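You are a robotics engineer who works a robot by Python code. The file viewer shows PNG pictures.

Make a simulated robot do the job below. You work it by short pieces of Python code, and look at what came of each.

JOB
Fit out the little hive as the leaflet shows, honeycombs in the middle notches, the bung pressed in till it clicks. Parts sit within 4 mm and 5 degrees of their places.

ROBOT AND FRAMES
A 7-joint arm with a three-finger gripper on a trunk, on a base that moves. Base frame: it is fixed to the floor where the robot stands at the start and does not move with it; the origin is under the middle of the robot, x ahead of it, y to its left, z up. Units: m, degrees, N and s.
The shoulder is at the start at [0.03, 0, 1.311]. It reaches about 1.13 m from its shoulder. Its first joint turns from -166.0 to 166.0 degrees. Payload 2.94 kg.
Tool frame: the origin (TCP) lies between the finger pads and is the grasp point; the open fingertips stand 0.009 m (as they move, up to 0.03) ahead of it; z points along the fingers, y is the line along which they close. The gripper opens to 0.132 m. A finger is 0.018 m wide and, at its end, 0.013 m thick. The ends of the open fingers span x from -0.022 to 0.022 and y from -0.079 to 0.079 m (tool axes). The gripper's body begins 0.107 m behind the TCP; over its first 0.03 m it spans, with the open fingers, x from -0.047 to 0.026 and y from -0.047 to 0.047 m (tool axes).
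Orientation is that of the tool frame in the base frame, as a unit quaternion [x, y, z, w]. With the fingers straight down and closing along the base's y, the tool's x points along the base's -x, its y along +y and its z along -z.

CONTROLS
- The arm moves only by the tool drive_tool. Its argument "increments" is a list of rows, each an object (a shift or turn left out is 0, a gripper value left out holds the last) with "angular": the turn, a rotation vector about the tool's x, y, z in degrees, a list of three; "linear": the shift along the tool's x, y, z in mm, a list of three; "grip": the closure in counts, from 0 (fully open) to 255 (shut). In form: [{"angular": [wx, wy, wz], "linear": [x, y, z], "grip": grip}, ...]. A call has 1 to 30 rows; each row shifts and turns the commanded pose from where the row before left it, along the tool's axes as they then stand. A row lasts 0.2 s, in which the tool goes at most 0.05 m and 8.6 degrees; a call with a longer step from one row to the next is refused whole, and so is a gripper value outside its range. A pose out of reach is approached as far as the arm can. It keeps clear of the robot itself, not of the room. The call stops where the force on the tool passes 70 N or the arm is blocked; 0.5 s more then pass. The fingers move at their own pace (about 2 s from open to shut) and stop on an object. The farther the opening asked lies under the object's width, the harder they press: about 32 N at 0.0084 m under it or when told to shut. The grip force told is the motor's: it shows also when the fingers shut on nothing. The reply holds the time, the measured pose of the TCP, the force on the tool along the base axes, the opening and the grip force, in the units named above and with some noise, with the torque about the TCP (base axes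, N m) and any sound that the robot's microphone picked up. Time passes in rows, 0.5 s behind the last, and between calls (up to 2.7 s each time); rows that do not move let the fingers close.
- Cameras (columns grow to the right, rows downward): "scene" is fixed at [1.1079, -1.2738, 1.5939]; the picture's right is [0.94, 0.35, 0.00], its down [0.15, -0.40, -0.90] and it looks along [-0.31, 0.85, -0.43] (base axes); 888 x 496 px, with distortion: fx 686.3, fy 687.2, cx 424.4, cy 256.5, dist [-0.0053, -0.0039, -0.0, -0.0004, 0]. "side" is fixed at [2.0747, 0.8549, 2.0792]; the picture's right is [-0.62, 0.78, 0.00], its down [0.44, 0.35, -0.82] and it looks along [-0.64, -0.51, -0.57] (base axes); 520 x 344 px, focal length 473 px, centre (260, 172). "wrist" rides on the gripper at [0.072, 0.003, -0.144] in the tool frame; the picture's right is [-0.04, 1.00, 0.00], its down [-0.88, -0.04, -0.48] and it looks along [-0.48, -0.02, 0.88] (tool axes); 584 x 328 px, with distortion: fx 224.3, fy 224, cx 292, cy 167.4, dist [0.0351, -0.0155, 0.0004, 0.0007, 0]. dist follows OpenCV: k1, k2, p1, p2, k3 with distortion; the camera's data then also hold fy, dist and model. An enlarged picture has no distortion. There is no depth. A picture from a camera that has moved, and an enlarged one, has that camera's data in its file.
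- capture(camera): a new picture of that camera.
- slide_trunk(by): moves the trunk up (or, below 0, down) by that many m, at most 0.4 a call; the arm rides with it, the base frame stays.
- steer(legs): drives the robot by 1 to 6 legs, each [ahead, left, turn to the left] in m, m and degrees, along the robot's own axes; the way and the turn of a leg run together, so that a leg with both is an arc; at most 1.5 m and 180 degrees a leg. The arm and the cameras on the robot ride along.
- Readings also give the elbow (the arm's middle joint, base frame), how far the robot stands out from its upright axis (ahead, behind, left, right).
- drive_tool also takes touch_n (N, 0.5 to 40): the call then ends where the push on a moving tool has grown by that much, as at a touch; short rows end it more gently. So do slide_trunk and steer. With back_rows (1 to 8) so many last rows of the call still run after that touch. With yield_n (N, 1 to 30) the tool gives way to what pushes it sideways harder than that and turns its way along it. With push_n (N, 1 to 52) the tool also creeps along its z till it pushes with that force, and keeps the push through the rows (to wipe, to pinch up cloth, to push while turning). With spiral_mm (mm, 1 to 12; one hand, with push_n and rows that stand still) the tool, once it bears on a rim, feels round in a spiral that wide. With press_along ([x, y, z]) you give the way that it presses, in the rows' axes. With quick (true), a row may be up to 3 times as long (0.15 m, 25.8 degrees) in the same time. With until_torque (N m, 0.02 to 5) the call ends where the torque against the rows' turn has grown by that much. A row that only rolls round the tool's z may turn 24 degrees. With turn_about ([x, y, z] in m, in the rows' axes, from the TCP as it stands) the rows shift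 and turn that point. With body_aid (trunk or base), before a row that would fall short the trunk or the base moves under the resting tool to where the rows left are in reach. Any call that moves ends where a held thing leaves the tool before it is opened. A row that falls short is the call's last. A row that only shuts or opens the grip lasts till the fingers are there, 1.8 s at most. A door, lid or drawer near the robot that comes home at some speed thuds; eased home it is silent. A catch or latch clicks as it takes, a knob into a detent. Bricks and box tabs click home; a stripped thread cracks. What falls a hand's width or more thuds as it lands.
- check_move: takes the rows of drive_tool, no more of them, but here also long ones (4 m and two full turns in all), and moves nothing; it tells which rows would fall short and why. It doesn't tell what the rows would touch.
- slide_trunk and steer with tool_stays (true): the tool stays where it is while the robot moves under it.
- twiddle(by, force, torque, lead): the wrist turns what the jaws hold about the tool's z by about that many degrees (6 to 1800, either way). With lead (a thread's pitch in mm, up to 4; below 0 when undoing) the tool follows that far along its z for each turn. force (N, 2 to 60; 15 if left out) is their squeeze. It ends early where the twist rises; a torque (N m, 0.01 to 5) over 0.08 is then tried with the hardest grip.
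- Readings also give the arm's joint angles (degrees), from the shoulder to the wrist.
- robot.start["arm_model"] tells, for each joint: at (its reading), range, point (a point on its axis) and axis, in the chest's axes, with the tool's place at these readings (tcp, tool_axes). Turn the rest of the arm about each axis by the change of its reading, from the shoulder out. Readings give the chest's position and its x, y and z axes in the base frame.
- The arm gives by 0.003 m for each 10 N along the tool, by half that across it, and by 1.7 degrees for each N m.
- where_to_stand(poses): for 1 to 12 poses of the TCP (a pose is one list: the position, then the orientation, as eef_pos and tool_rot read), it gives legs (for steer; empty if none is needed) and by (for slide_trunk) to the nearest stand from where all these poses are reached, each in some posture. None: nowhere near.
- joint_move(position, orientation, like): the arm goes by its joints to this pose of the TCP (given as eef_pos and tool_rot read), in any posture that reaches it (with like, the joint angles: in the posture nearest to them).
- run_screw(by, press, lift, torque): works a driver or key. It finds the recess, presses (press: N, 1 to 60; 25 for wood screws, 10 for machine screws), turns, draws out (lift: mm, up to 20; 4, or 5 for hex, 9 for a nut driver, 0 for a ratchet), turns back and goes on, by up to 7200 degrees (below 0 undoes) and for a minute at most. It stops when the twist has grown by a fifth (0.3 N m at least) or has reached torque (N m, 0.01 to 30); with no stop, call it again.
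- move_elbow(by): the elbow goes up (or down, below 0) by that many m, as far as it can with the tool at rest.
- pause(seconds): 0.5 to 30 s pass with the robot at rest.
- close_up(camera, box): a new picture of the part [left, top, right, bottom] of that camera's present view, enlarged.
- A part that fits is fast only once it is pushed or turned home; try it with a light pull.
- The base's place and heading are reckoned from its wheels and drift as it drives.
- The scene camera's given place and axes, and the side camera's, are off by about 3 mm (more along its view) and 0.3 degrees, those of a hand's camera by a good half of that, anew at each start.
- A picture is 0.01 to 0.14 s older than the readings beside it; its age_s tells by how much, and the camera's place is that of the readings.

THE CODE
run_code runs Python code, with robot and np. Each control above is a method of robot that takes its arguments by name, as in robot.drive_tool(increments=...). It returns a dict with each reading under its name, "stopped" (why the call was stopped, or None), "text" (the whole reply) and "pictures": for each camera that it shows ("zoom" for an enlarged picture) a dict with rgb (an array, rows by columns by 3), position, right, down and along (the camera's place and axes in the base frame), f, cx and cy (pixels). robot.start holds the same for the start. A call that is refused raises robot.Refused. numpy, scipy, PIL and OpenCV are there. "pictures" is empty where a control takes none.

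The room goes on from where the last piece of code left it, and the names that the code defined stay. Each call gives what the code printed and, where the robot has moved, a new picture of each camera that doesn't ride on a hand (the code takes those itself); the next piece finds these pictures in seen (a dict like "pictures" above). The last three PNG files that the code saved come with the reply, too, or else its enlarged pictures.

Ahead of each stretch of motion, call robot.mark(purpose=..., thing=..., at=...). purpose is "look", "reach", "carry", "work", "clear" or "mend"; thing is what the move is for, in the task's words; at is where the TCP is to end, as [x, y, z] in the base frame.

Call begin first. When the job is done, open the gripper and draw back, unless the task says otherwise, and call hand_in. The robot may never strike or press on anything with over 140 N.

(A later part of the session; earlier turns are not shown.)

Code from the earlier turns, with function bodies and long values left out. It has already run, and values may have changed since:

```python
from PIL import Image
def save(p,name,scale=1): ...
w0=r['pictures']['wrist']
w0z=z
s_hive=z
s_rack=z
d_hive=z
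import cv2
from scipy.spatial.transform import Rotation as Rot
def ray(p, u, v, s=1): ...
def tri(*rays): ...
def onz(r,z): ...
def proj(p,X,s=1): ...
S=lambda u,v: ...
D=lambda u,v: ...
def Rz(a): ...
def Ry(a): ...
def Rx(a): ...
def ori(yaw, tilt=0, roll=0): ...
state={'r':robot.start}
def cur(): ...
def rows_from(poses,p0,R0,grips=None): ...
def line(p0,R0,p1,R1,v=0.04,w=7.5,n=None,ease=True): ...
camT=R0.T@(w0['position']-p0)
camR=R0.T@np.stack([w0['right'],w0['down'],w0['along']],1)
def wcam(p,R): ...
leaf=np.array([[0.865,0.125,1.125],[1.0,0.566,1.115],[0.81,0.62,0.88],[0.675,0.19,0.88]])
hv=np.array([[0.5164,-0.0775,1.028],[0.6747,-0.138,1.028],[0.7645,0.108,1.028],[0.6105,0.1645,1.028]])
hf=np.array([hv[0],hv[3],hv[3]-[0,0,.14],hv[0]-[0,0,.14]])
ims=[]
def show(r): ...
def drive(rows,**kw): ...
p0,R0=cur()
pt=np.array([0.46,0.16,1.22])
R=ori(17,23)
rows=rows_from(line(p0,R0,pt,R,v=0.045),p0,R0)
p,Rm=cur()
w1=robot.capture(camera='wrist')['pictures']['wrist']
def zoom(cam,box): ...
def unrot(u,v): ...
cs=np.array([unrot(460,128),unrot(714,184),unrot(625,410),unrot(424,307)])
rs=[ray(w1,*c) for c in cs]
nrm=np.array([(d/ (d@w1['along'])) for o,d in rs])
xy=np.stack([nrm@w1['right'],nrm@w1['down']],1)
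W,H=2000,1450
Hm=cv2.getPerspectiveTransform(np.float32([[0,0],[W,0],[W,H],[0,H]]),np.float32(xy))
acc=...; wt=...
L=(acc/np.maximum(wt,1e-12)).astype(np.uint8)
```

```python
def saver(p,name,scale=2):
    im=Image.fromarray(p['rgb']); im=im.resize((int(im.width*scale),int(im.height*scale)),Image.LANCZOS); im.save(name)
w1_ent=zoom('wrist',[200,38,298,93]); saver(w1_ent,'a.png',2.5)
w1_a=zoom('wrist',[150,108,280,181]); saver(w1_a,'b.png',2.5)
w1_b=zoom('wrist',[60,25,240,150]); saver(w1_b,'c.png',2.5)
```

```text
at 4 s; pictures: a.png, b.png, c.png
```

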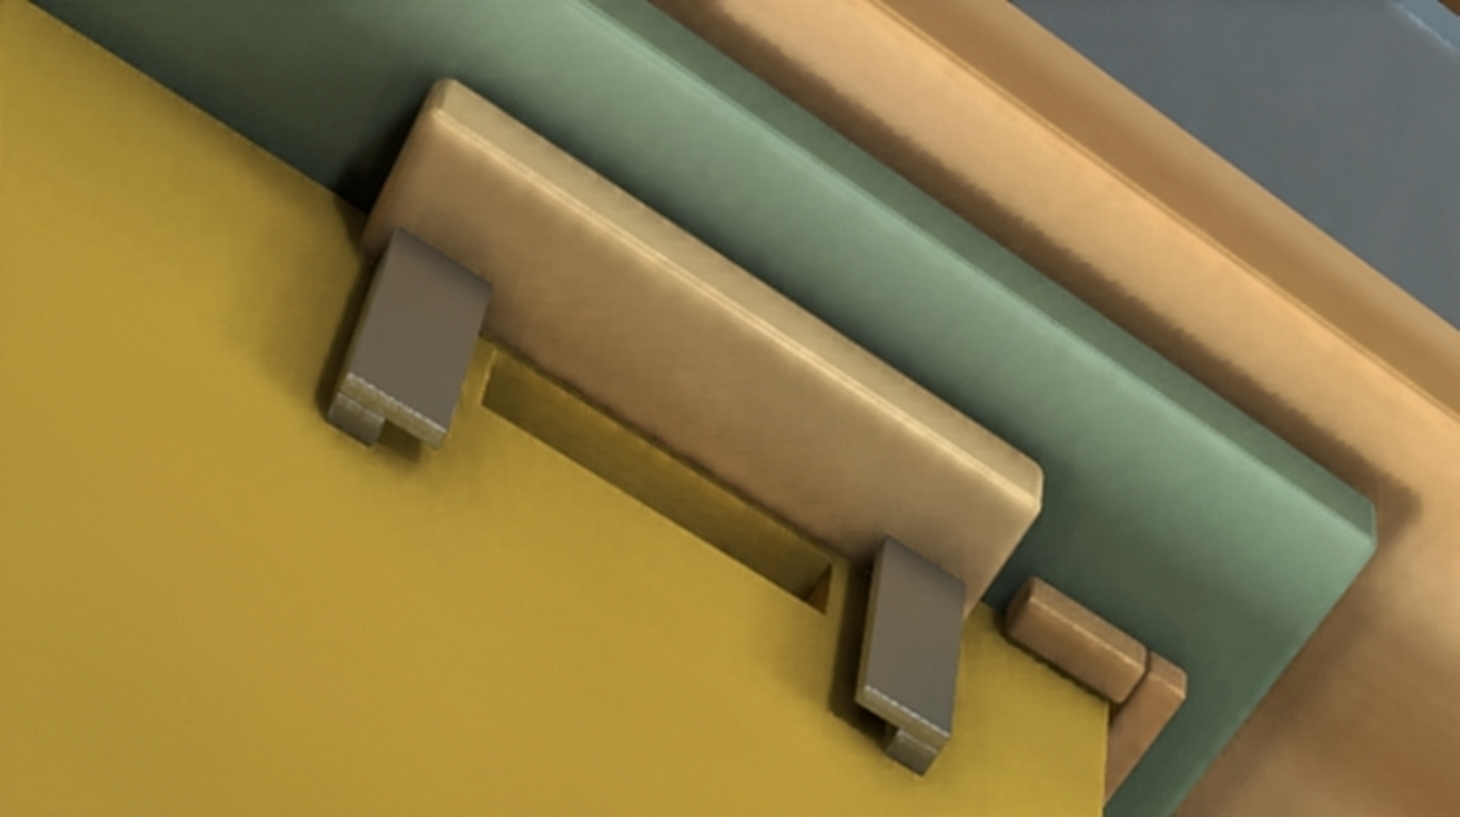

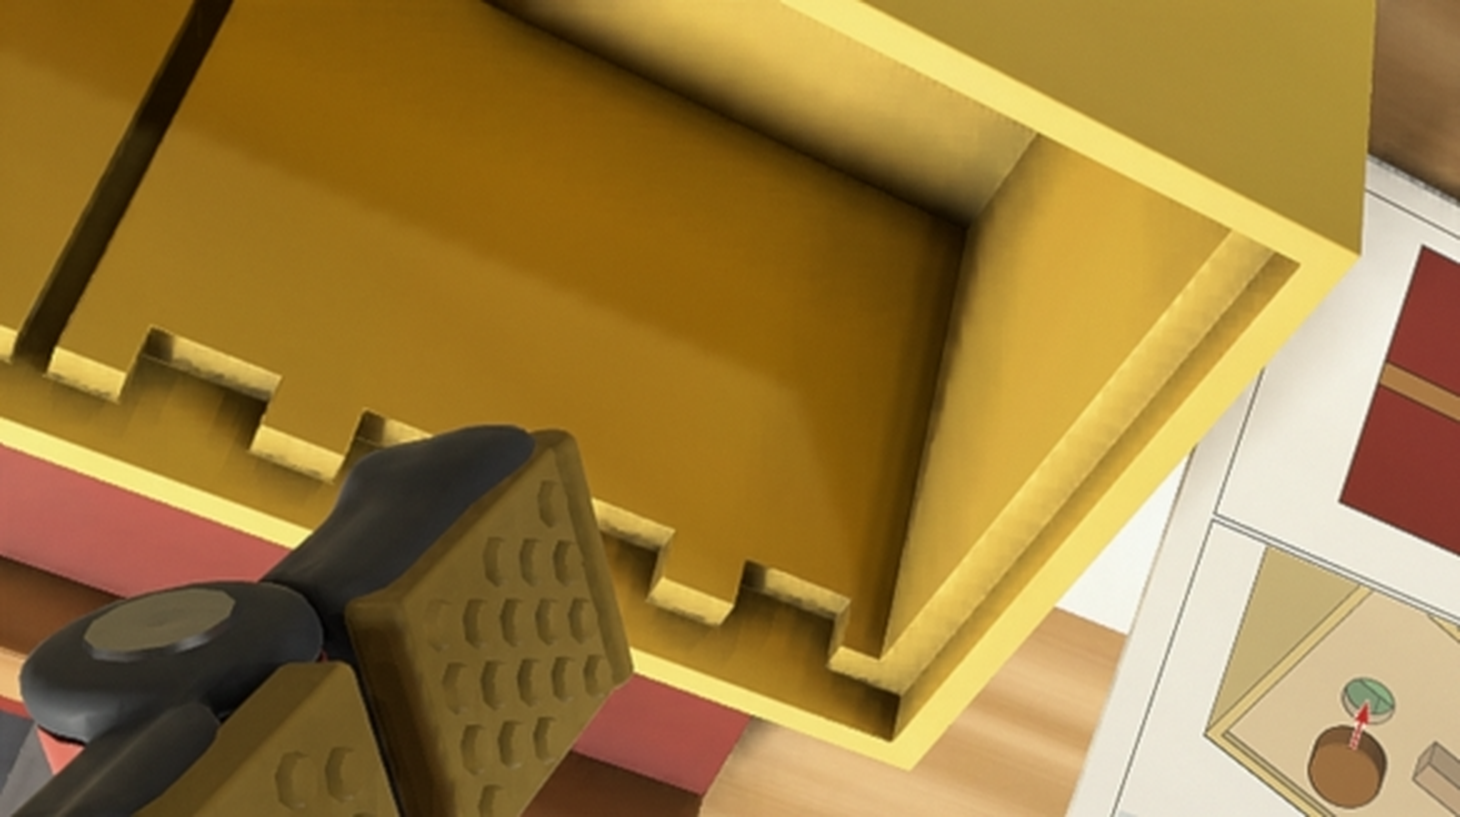

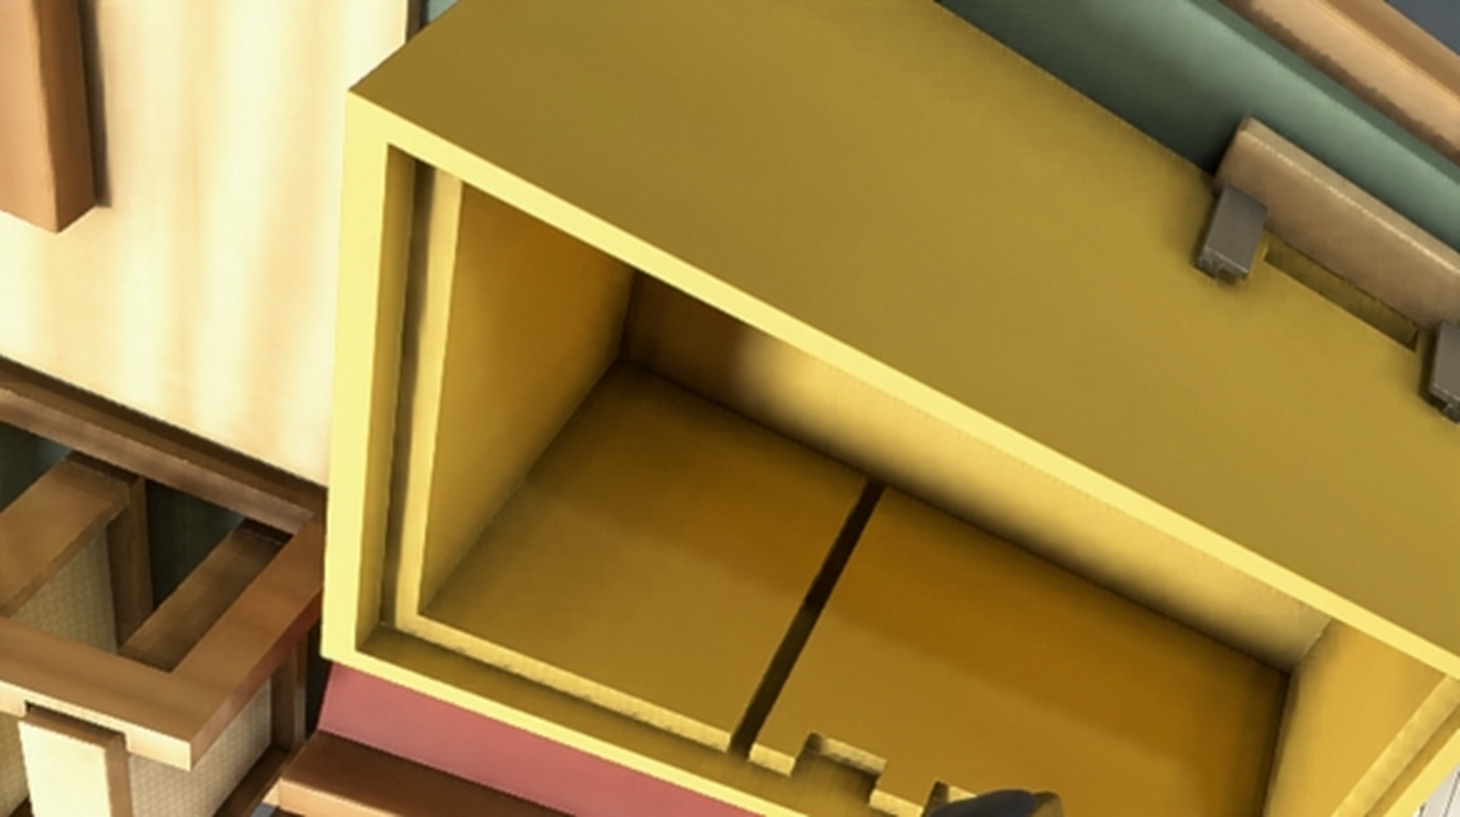

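```python
from scipy.optimize import least_squares
import copy
def adj(p,e):
    # e: 3 shift (right,down,along; m), 3 rotation (rad) in the camera's axes
    M=np.stack([p['right'],p['down'],p['along']],1).astype(float)
    U,_,Vt=np.linalg.svd(M); M=U@Vt
    q=dict(p); q['position']=np.array(p['position'])+M@np.array(e[:3]); M2=M@Rot.from_rotvec(e[3:6]).as_matrix()
    q['right'],q['down'],q['along']=M2.T; return q
P=dict(hx=0.64,hy=0.014,hz=1.028,yaw=-21.,A=0.084,B=0.13,t=0.007,dl=0.014,Ai=0.07,Bi=0.116,Hf=0.13,g0=-0.035,g1=-0.03,n0=-0.02,nw=0.022,npi=0.036,nd=0.012,H=0.145)
for c in ('scene','side','wrist'):
    for i in range(6): P[f'{c}{i}']=0.
def cerr(P,c): return np.array([P[f'{c}{i}'] for i in range(6)])
def HV(P,a,b,c): return np.array([P['hx'],P['hy'],P['hz']])+Rz(P['yaw'])@np.array([a,b,c])
def hp(expr):
    code=compile(expr,'e','eval')
    return lambda P:HV(P,*eval(code,{},P))
obs=[]
def add(pic,cam,s,lst,sig=1.0):
    for e,u,v in lst: obs.append((pic,cam,s,hp(e) if isinstance(e,str) else e,u,v,sig,e))
add(s_hive,'scene',1.5,[('-A,-B,0',274,237),('A,-B,0',620,366),('-A,B,0',736,52),('A,B,0',1070,156),('-A+t,-B+t,0',300,236),('A-t,-B+t,0',616,353),('A-t,B-t,0',1044,156),
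 ('-Ai,g0,-dl',472,206),('-Ai,g1,-dl',484,202),('-Ai,n0,-dl',504,194),('-Ai,n0,-dl-nd',504,223),('-Ai,n0+nw,-dl-nd',542,206),('-Ai,n0+nw,-dl',542,178),('-Ai,n0+npi,-dl',567,168),('-Ai,n0+npi,-dl-nd',567,197),('-Ai,n0+npi+nw,-dl',605,153),('-Ai,n0+2*npi,-dl',629,143),('-Ai,n0+2*npi+nw,-dl',666,127),('-Ai,n0+3*npi,-dl',689,118),('-Ai,n0+3*npi+nw,-dl',724,102)],1.5)
add(d_hive,'side',2.5,[('-A,-B,0',641,74),('A,-B,0',292,185),('-A,B,0',1048,381),('-Ai,-Bi,-Hf',612,385)],2.5)
add(w1_a,'wrist',2.5,[('-A,B,0',1361,254),('A,B,0',909,770),('-A+t,B-t,0',1300,265),('A-t,B-t,0',892,741),('Ai,Bi,-dl',881,657),('A-t,B-t,-dl',900,694),('Ai,Bi,-Hf',968,228),('Ai,g1,-dl',56,347),('Ai,g0,-dl',18,331),('Ai,n0,-dl',126,373),('Ai,n0,-dl-nd',151,326),('Ai,n0+nw,-dl-nd',280,376),('Ai,n0+nw,-dl',258,425),('Ai,n0+npi,-dl',346,456),('Ai,n0+npi,-dl-nd',366,411),('Ai,n0+2*npi+nw,-dl-nd',673,530),('Ai,n0+2*npi+nw,-dl',657,579),('Ai,n0+3*npi,-dl',733,603),('Ai,n0+3*npi,-dl-nd',745,561),('Ai,n0+3*npi+nw,-dl-nd',851,599),('Ai,n0+3*npi+nw,-dl',838,646)],2)
add(w1_b,'wrist',2.5,[('-A,-B,0',349,91),('A,-B,0',321,657),('-A+t,-B+t,0',388,144),('A-t,-B+t,0',356,650),('Ai,-Bi,-dl',419,613),('Ai,-Bi,-Hf',622,357),('Ai,g0,-Hf',869,478),('Ai,g1,-Hf',887,487),('Ai,g0,-dl',728,737),('Ai,g1,-dl',751,746)],2)
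add(w0z,'wrist',2,[('A,-B,0',785,517)],1.5)
free=[]
def fit(P,obs,keys=None,extra=None,verbose=True):
    keys=keys or list(P.keys()); x0=np.array([P[k] for k in keys])
    def res(x):
        Q=dict(P);Q.update(zip(keys,x)); out=[]; cache={}
        for pic,cam,s,f,u,v,sig,_ in obs:
            if id(pic) not in cache: cache[id(pic)]=adj(pic,cerr(Q,cam))
            out+=list((proj(cache[id(pic)],f(Q),s)[0]-[u,v])/sig)
        for c,(sp,sr) in dict(scene=(0.003,0.3),side=(0.003,0.3),wrist=(0.002,0.2)).items():
            e=cerr(Q,c); out+=list(e[:3]/np.array([sp,sp,sp*1.5]))+list(np.degrees(e[3:])/sr)
        out+=list((x-x0)/10)
        if extra: out+=extra(Q)
        return np.array(out)
    s=least_squares(res,x0,x_scale=[1 if 'yaw' in k else 0.01 for k in keys],loss='soft_l1',f_scale=2)
    Q=dict(P);Q.update(zip(keys,s.x))
    sd=np.sqrt(np.diag(np.linalg.pinv(s.jac.T@s.jac)))
    if verbose:
        print(' '.join(f"{k}={Q[k]:.4f}({d:.4f})" for k,d in zip(keys,sd)))
        r=s.fun[:2*len(obs)].reshape(-1,2)
        print('rms',np.sqrt((r**2).mean()))
        for o,x in zip(obs,r):
            if np.abs(x).max()>2.5: print('bad',o[1],o[-1],o[4:6],x*o[6])
    return Q
P=fit(P,obs)
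```

```text
hx=0.6430(0.0021) hy=0.0170(0.0020) hz=1.0286(0.0023) yaw=-21.4505(0.1160) A=0.0846(0.0003) B=0.1293(0.0003) t=0.0069(0.0002) dl=0.0121(0.0003) Ai=0.0705(0.0004) Bi=0.1145(0.0004) Hf=0.1378(0.0008) g0=-0.0401(0.0003) g1=-0.0342(0.0003) n0=-0.0229(0.0002) nw=0.0214(0.0002) npi=0.0359(0.0001) nd=0.0118(0.0002) H=0.1450(10.0000) scene0=-0.0008(0.0026) scene1=0.0004(0.0024) scene2=0.0023(0.0039) scene3=-0.0003(0.0016) scene4=0.0034(0.0020) scene5=-0.0005(0.0020) side0=0.0001(0.0029) side1=-0.0002(0.0028) side2=0.0009(0.0041) side3=0.0009(0.0018) side4=0.0025(0.0016) side5=-0.0002(0.0034) wrist0=0.0007(0.0019) wrist1=0.0014(0.0019) wrist2=-0.0020(0.0021) wrist3=0.0015(0.0020) wrist4=-0.0013(0.0021) wrist5=0.0010(0.0016)
rms 0.6715667817989616
at 4 s; pictures: none, as the robot has not moved
```

```python
d_rack=zoom('side',[186,122,272,196]); saver(d_rack,'a.png',2.5)
w1_r=zoom('wrist',[0,100,130,190]); saver(w1_r,'b.png',2.5)
s_ex=zoom('scene',[340,310,460,430]); saver(s_ex,'c.png',1.6)
```

```text
at 4 s; pictures: a.png, b.png, c.png
```

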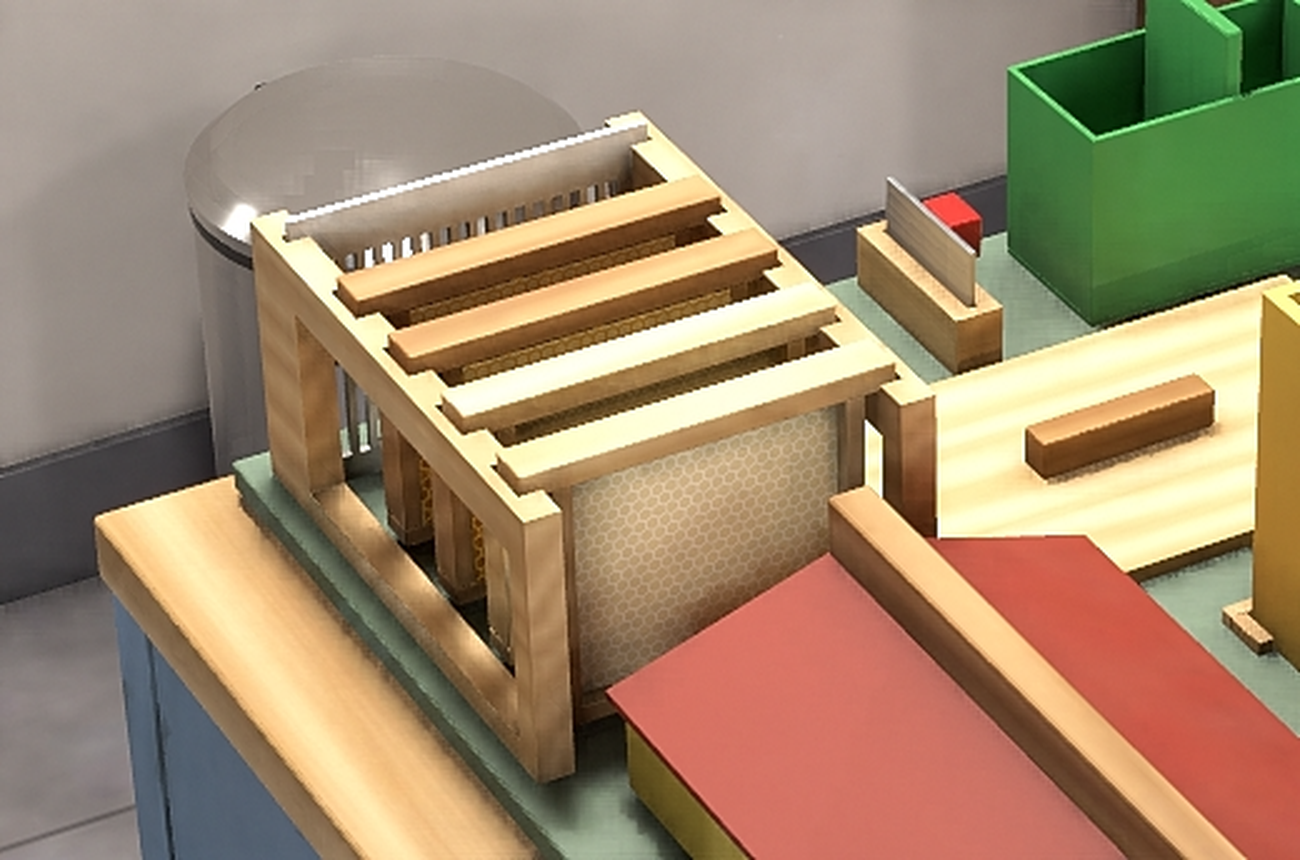

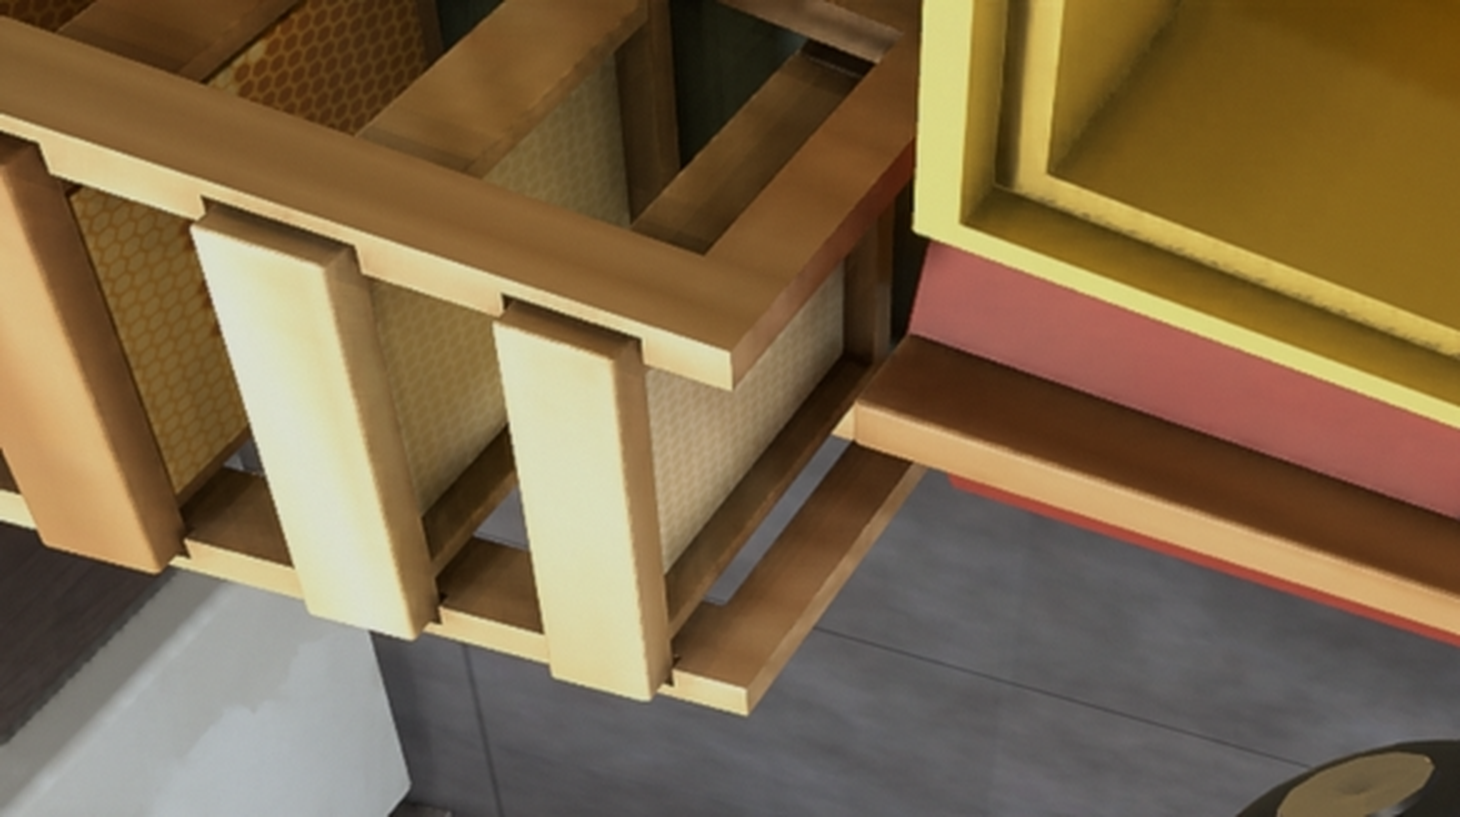

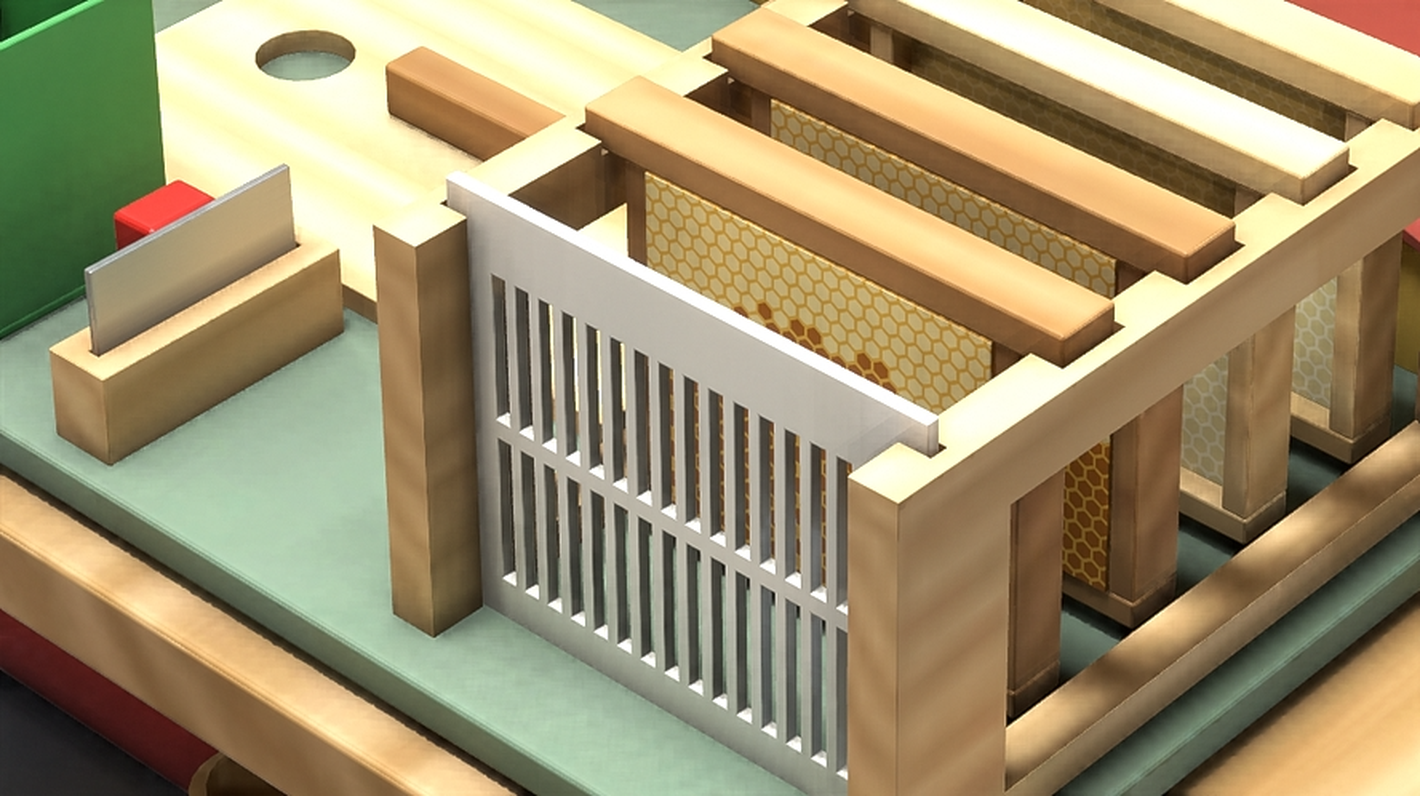

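```python
P.update(ra=0.28,rb=-0.29,rc=-0.025,ryaw=0.,rA=0.085,rB=0.11,rt=0.014,zm=-0.146,
  ea=0.28,eb=-0.38,ec=-0.02,eL=0.076,eT=0.002,fL=0.076,fT=0.009,fc=-0.02)
for i in range(4): P[f'fa{i}']=0.28; P[f'fb{i}']=-0.33+0.045*i
def objp(ca,cb,cc,yw,expr):
    code=compile(expr,'e','eval')
    def f(P):
        v=Rz(P[yw] if yw else 0)@np.array(eval(code,{},P),float)
        return HV(P,P[ca]+v[0],P[cb]+v[1],(P[cc] if cc else 0)+v[2])
    return f
def addo(pic,cam,s,o,lst,sig=1.5):
    for e,u,v in lst: obs.append((pic,cam,s,objp(*o,e),u,v,sig,o[0]+':'+e))
RK=('ra','rb','rc','ryaw')
addo(s_rack,'scene',1.5,RK,[('-rA,-rB,0',290,287),('-rA+rt,-rB,0',316,299),('rA-rt,-rB,0',587,443),('rA,-rB,0',617,459),('rA,rB,0',1004,194),('rA-rt,rB,0',975,182),('-rA,rB,0',688,64),('-rA+rt,rB,0',715,74),('-rA,-rB,zm-rc',303,530),('-rA+rt,-rB,zm-rc',329,542),('rA,-rB,zm-rc',617,717),('rA-rt,-rB,zm-rc',587,700),('rA,rB,zm-rc',988,429)])
addo(d_rack,'side',2.5,RK,[('rA,-rB,0',250,220),('rA,rB,0',525,522),('rA-rt,rB,0',561,511),('-rA,rB,0',935,393),('-rA+rt,rB,0',900,403),('-rA,-rB,0',637,112),('rA,rB,zm-rc',539,783),('rA-rt,rB,zm-rc',575,772)],2.5)
addo(w1_r,'wrist',2.5,RK,[('-rA,rB,0',733,351),('-rA+rt,rB,0',733,390),('rA-rt,rB,0',748,687),('rA,rB,0',748,715)],2)
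addo(w0z,'wrist',2,RK,[('-rA,rB,0',651,568),('-rA,-rB,0',357,498),('-rA,-rB,zm-rc',386,404)],2)
EX=('ea','eb','ec','ryaw')
addo(s_ex,'scene',1.6,EX,[('-eL,-eT,0',446,176),('-eL,eT,0',457,171),('eL,-eT,0',929,424),('eL,eT,0',938,418)])
addo(d_rack,'side',2.5,EX,[('eL,0,0',286,222),('-eL,0,0',647,127)],2.5)
FR=[(f'fa{i}',f'fb{i}','fc','ryaw') for i in range(4)]
addo(s_ex,'scene',1.6,FR[0],[('-fL,-fT,0',586,107),('-fL,fT,0',637,76),('fL,-fT,0',1062,339),('fL,fT,0',1114,303)],2)
addo(s_ex,'scene',1.6,FR[1],[('-fL,-fT,0',712,33),('fL,-fT,0',1186,257),('fL,fT,0',1235,223)],2)
addo(s_ex,'scene',1.6,FR[2],[('fL,-fT,0',1301,178),('fL,fT,0',1349,147)],2)
addo(s_rack,'scene',1.5,FR[2],[('-fL,-fT,0',576,126)],2)
addo(s_rack,'scene',1.5,FR[3],[('-fL,-fT,0',648,86),('fL,-fT,0',937,211),('fL,fT,0',966,192)],2)
addo(w1_r,'wrist',2.5,FR[2],[('-fL,-fT,0',190,225),('-fL,fT,0',322,267),('fL,-fT,0',306,614),('fL,fT,0',413,639)],3)
addo(w1_r,'wrist',2.5,FR[3],[('-fL,-fT,0',493,319),('-fL,fT,0',615,358),('fL,-fT,0',554,678),('fL,fT,0',650,701)],3)
P=fit(P,obs)
def toH(X): return Rz(-P['yaw'])@(np.array(X)-np.array([P['hx'],P['hy'],P['hz']]))
def R_(pic,cam,u,v,s): return ray(adj(pic,cerr(P,cam)),u,v,s)
def onH(r,axis,val):
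    o=toH(r[0]); d=Rz(-P['yaw'])@r[1]; return o+d*(val-o[axis])/d[axis]
print('excl bottom',onH(R_(s_ex,'scene',483,603,1.6),1,P['eb']-P['eT']),'first slot top',onH(R_(s_ex,'scene',492,273,1.6),1,P['eb']-P['eT']))
print('frame1 bar bottom',onH(R_(s_ex,'scene',1061,368,1.6),1,P['fb0']-P['fT']))
print('frame2 bottom corner',onH(R_(s_ex,'scene',1131,628,1.6),1,P['fb1']-P['fT']),onH(R_(s_ex,'scene',1243,544,1.6),1,P['fb2']-P['fT']))
print('comb',onH(R_(s_ex,'scene',646,172,1.6),1,P['fb0']-0.004),onH(R_(s_ex,'scene',991,342,1.6),1,P['fb0']-0.004))
```

```text
hx=0.6428(0.0018) hy=0.0177(0.0018) hz=1.0283(0.0020) yaw=-21.4016(0.0984) A=0.0845(0.0002) B=0.1293(0.0003) t=0.0069(0.0002) dl=0.0121(0.0003) Ai=0.0705(0.0004) Bi=0.1145(0.0004) Hf=0.1380(0.0007) g0=-0.0401(0.0003) g1=-0.0341(0.0003) n0=-0.0229(0.0002) nw=0.0214(0.0002) npi=0.0359(0.0001) nd=0.0118(0.0002) H=0.1450(10.0000) scene0=-0.0017(0.0024) scene1=-0.0005(0.0021) scene2=0.0035(0.0030) scene3=-0.0008(0.0010) scene4=0.0039(0.0018) scene5=0.0001(0.0014) side0=-0.0005(0.0028) side1=0.0001(0.0027) side2=0.0004(0.0035) side3=0.0005(0.0015) side4=0.0031(0.0015) side5=-0.0021(0.0017) wrist0=0.0008(0.0018) wrist1=0.0014(0.0018) wrist2=-0.0023(0.0017) wrist3=0.0021(0.0015) wrist4=0.0004(0.0016) wrist5=0.0008(0.0012) ra=0.2799(0.0006) rb=-0.2941(0.0005) rc=-0.0343(0.0004) ryaw=0.0260(0.0829) rA=0.0836(0.0003) rB=0.1195(0.0003) rt=0.0145(0.0003) zm=-0.1497(0.0006) ea=0.2792(0.0008) eb=-0.3934(0.0009) ec=-0.0270(0.0006) eL=0.0770(0.0003) eT=0.0016(0.0002) fL=0.0765(0.0002) fT=0.0096(0.0001) fc=-0.0277(0.0004) fa0=0.2799(0.0008) fb0=-0.3394(0.0008) fa1=0.2799(0.0008) fb1=-0.2933(0.0008) fa2=0.2800(0.0007) fb2=-0.2479(0.0006) fa3=0.2797(0.0007) fb3=-0.2016(0.0005)
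rms 0.5996998048978145
excl bottom [ 0.2086 -0.395  -0.1508] first slot top [ 0.2169 -0.395  -0.0483]
frame1 bar bottom [ 0.3565 -0.349  -0.0357]
frame2 bottom corner [ 0.3438 -0.303  -0.1424] [ 0.3439 -0.2575 -0.1422]
comb [ 0.2187 -0.3434 -0.0432] [ 0.3309 -0.3434 -0.043 ]
at 4 s; pictures: none, as the robot has not moved
```

```python
g1=zoom('scene',[290,0,440,130]); saver(g1,'a.png',1.5)
g2=zoom('side',[345,40,425,125]); saver(g2,'b.png',2.5)
p,R=cur(); print(proj(adj(g1,cerr(P,'scene')),p,1.5),proj(adj(g2,cerr(P,'side')),p,2.5))
```

```text
[[717.1419 615.255 ]] [[548.1263 683.4107]]
at 4 s; pictures: a.png, b.png
```

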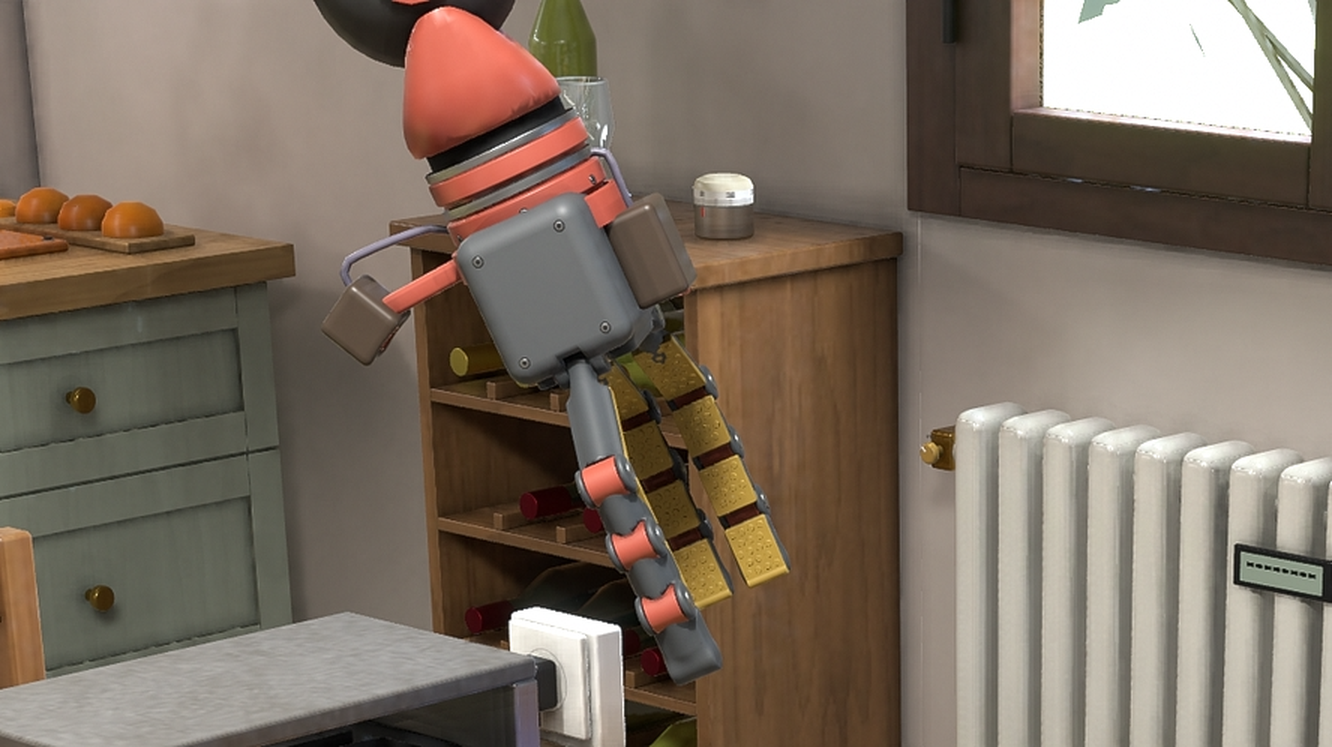

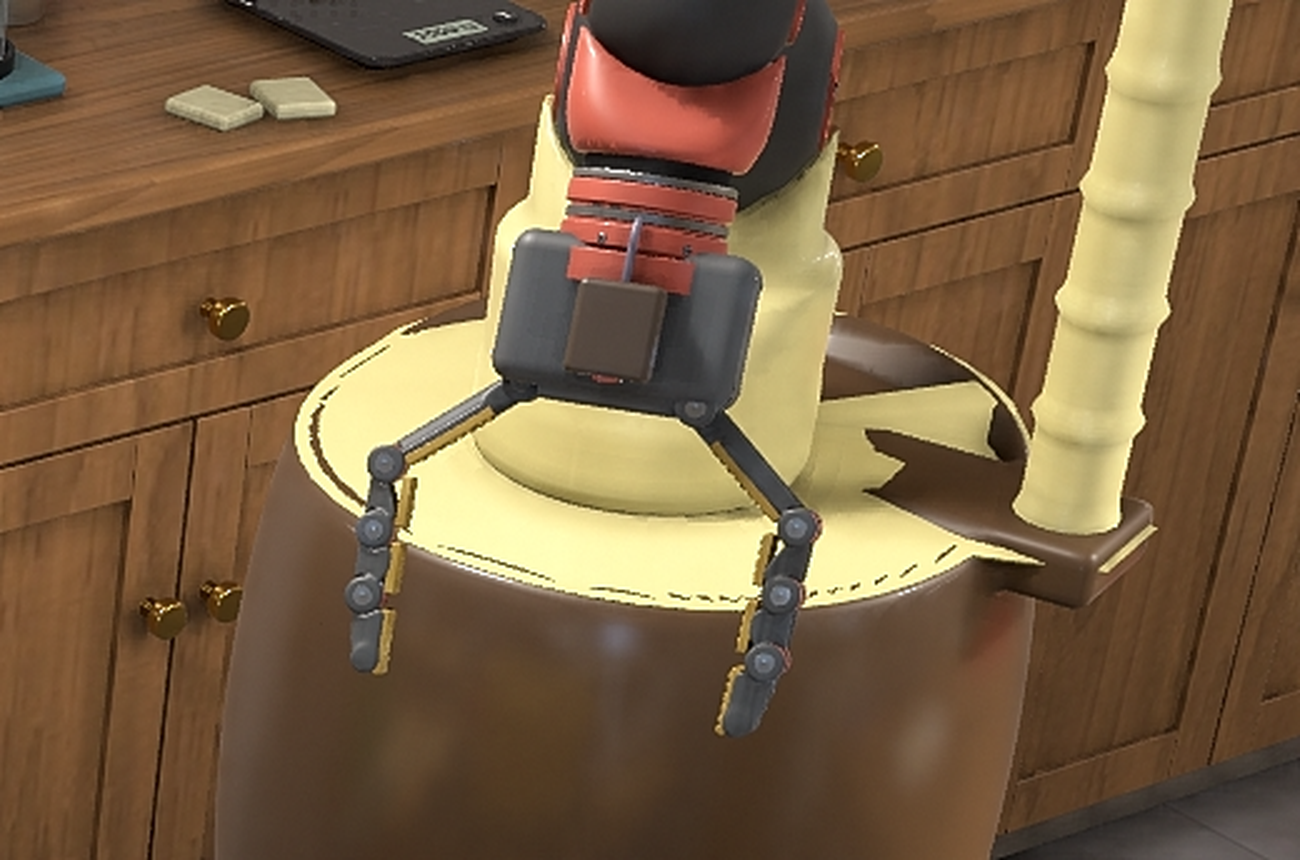

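```python
def path(p0,R0,vias,R1,v=0.042,w=7.5,blend=0.05,rs=(0,1),vend=None,vstart=None):
    # polyline with rounded corners; rotation spread over the fraction rs of the way
    pts=[np.array(p0,float)]+[np.array(q,float) for q in vias]
    dense=[pts[0]]
    for i in range(1,len(pts)-1):
        a,b,c=pts[i-1],pts[i],pts[i+1]
        bl=blend[i-1] if isinstance(blend,(list,tuple)) else blend
        la,lc=np.linalg.norm(b-a),np.linalg.norm(c-b)
        d1=min(bl,la*(1 if i==1 else .5)); d2=min(bl,lc*(1 if i==len(pts)-2 else .5))
        s=b+(a-b)/la*d1; e=b+(c-b)/lc*d2
        dense+=list(np.linspace(dense[-1],s,20)[1:])
        dense+=[(1-t)**2*s+2*t*(1-t)*b+t*t*e for t in np.linspace(0,1,20)[1:]]
    dense+=list(np.linspace(dense[-1],pts[-1],20)[1:])
    dense=np.array(dense); s=np.r_[0,np.cumsum(np.linalg.norm(np.diff(dense,axis=0),axis=1))]+np.arange(len(dense))*1e-9
    Ls=s[-1]; rv=Rot.from_matrix(R0.T@R1).as_rotvec(); A=np.degrees(np.linalg.norm(rv))
    ss=np.linspace(0,Ls,600); f=np.clip((ss/Ls-rs[0])/(rs[1]-rs[0]),0,1)
    vs=vstart or v*0.25; ve=vend or v*0.2
    acc=v*0.35
    vv=np.minimum(v,np.minimum(np.sqrt(vs**2+2*acc*ss),np.sqrt(ve**2+2*acc*0.7*(Ls-ss))))
    dt=np.maximum(np.diff(ss)/vv[1:],np.diff(f)*A/w); T=np.r_[0,np.cumsum(dt)]
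    n=max(1,int(np.ceil(T[-1]))); tt=np.linspace(0,T[-1],n+1)[1:]
    sq=np.interp(tt,T,ss); fq=np.interp(tt,T,f)
    return [(np.array([np.interp(x,s,dense[:,k]) for k in range(3)]),R0@Rot.from_rotvec(rv*g).as_matrix()) for x,g in zip(sq,fq)]
log=[]
def brief(r):
    p=np.array(r['eef_pos']); R=Rot.from_quat(r['tool_rot']).as_matrix()
    print('t',r['clock'],'stop:',r['stopped'],'| H',np.round(toH(p)*1000,1),'F_H',np.round(Rz(-P['yaw'])@np.array(r['force']),1),'T_H',np.round(Rz(-P['yaw'])@np.array(r['torque']),2),'w',r['grip_width'],'ff',r['finger_force'])
    known=('clock','eef_pos','tool_rot','force','torque','grip_width','finger_force','joint angles','elbow','trunk travel','robot x','stands out','chest','joints allow')
    for l in r['text'].split('\n'):
        if l.strip() and not l.startswith(known): print('   >>',l)
def drive(rows,**kw):
    r=robot.drive_tool(increments=rows,**kw); state['r']=r; log.append(r); brief(r); return r
def go(vias,R1,grip=None,grip_at=0,tail=0,kw={},check=True,**pk):
    p0,R0=cur(); poses=path(p0,R0,vias,R1,**pk)
    g=[None]*len(poses)
    if grip is not None: g[min(grip_at,len(g)-1)]=grip
    rows=rows_from(poses,p0,R0,g)+[{}]*tail
    assert len(rows)<=30,len(rows)
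    if check:
        c=robot.check_move(increments=rows)
        if 'every row is in reach' not in c['text']: print(c['text']); raise Exception('reach')
    r=drive(rows,**kw); p,R=cur()
    print('   rows',len(rows),'err mm(H)',np.round(Rz(-P['yaw'])@(p-vias[-1])*1000,1),'deg(H)',np.round(Rz(-P['yaw'])@Rot.from_matrix(R@R1.T).as_rotvec(degrees=True),2))
    return r
RH=ori(P['yaw'])
tgt=HV(P,0.2795,-0.3934,0.035)
robot.mark(purpose='reach',thing='grid (excluder)',at=list(tgt))
r=go([HV(P,0.2795,-0.3934,0.13)+0.0*tgt,tgt],RH,grip=200,grip_at=4,blend=0.09,rs=(0,0.8))
print(r['text'])
w2=robot.capture(camera='wrist')['pictures']['wrist']; saver(w2,'a.png',2)
```

```text
t 9.1 stop: None | H [ 275.6 -395.8   35.8] F_H [ 0.3 -0.1  0.7] T_H [-0.02 -0.01 -0.01] w 0.028 ff 0.0
   rows 20 err mm(H) [-3.9 -2.4  0.8] deg(H) [0.09 0.13 0.08]
clock: 9.1
eef_pos: [0.7549, -0.4514, 1.0641]
tool_rot: [0.185, 0.983, 0.001, -0.001]
force: [0.2, -0.2, 0.7]
torque: [-0.02, 0.0, -0.01]
grip_width: 0.028
finger_force: 0.0
joint angles: [32.0, 71.5, 1.8, 31.9, 0.0, 74.5, -10.6]
elbow: [0.401, -0.2329, 1.4053]
joints allow a turn about the tool's z of: [180.0, -160.0]
trunk travel left (down, up): [-0.375, 0.165]
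robot x, y, heading: [-0.0019, 0.0028, -0.1]
stands out: [0.814, 0.27, 0.27, 0.51]
chest position: [0.0064, -0.0042, 1.3098]
chest axes: [[1.0, 0.0, -0.0062], [0.0, 1.0, 0.0026], [0.0062, -0.0026, 1.0]]
at 9 s; pictures: scene, side, a.png
```

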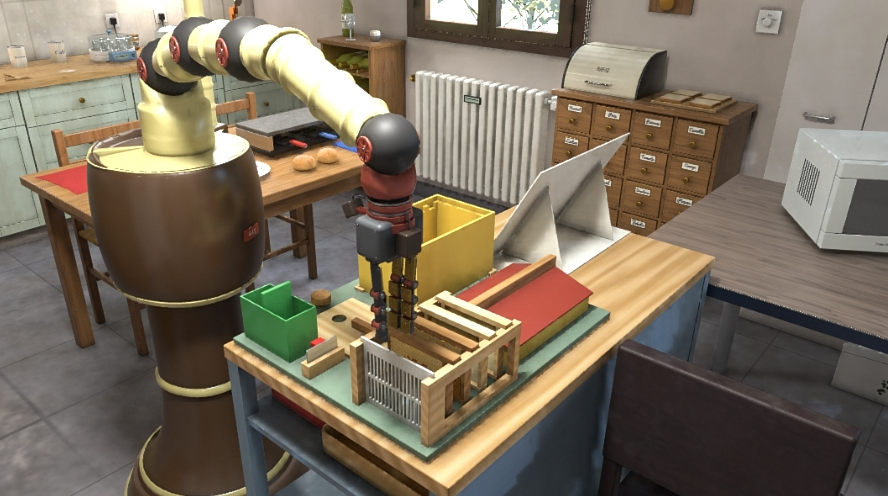

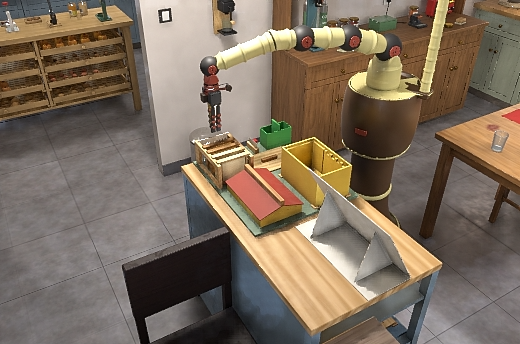

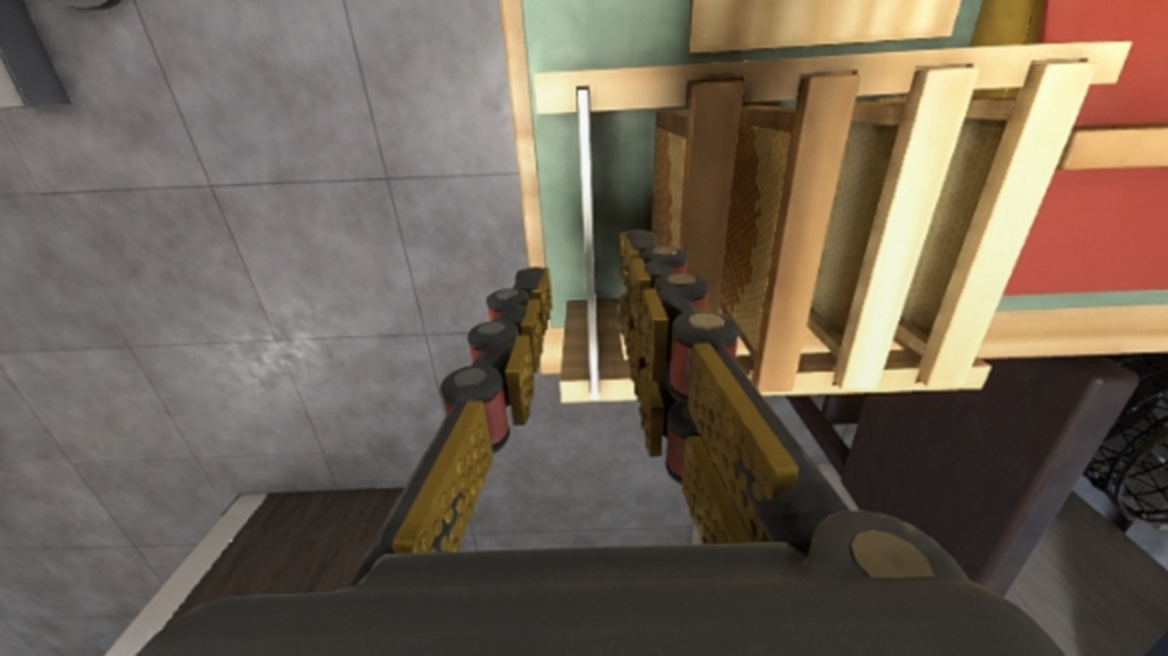

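```python
w2_a=zoom('wrist',[260,20,400,99]); saver(w2_a,'a.png',2.5)
w2_b=zoom('wrist',[230,108,400,204]); saver(w2_b,'b.png',2.5)
s_g=zoom('scene',[335,290,455,370]); saver(s_g,'c.png',1.5)
r2=state['r']; p2,R2=cur()
```

```text
at 9 s; pictures: a.png, b.png, c.png
```

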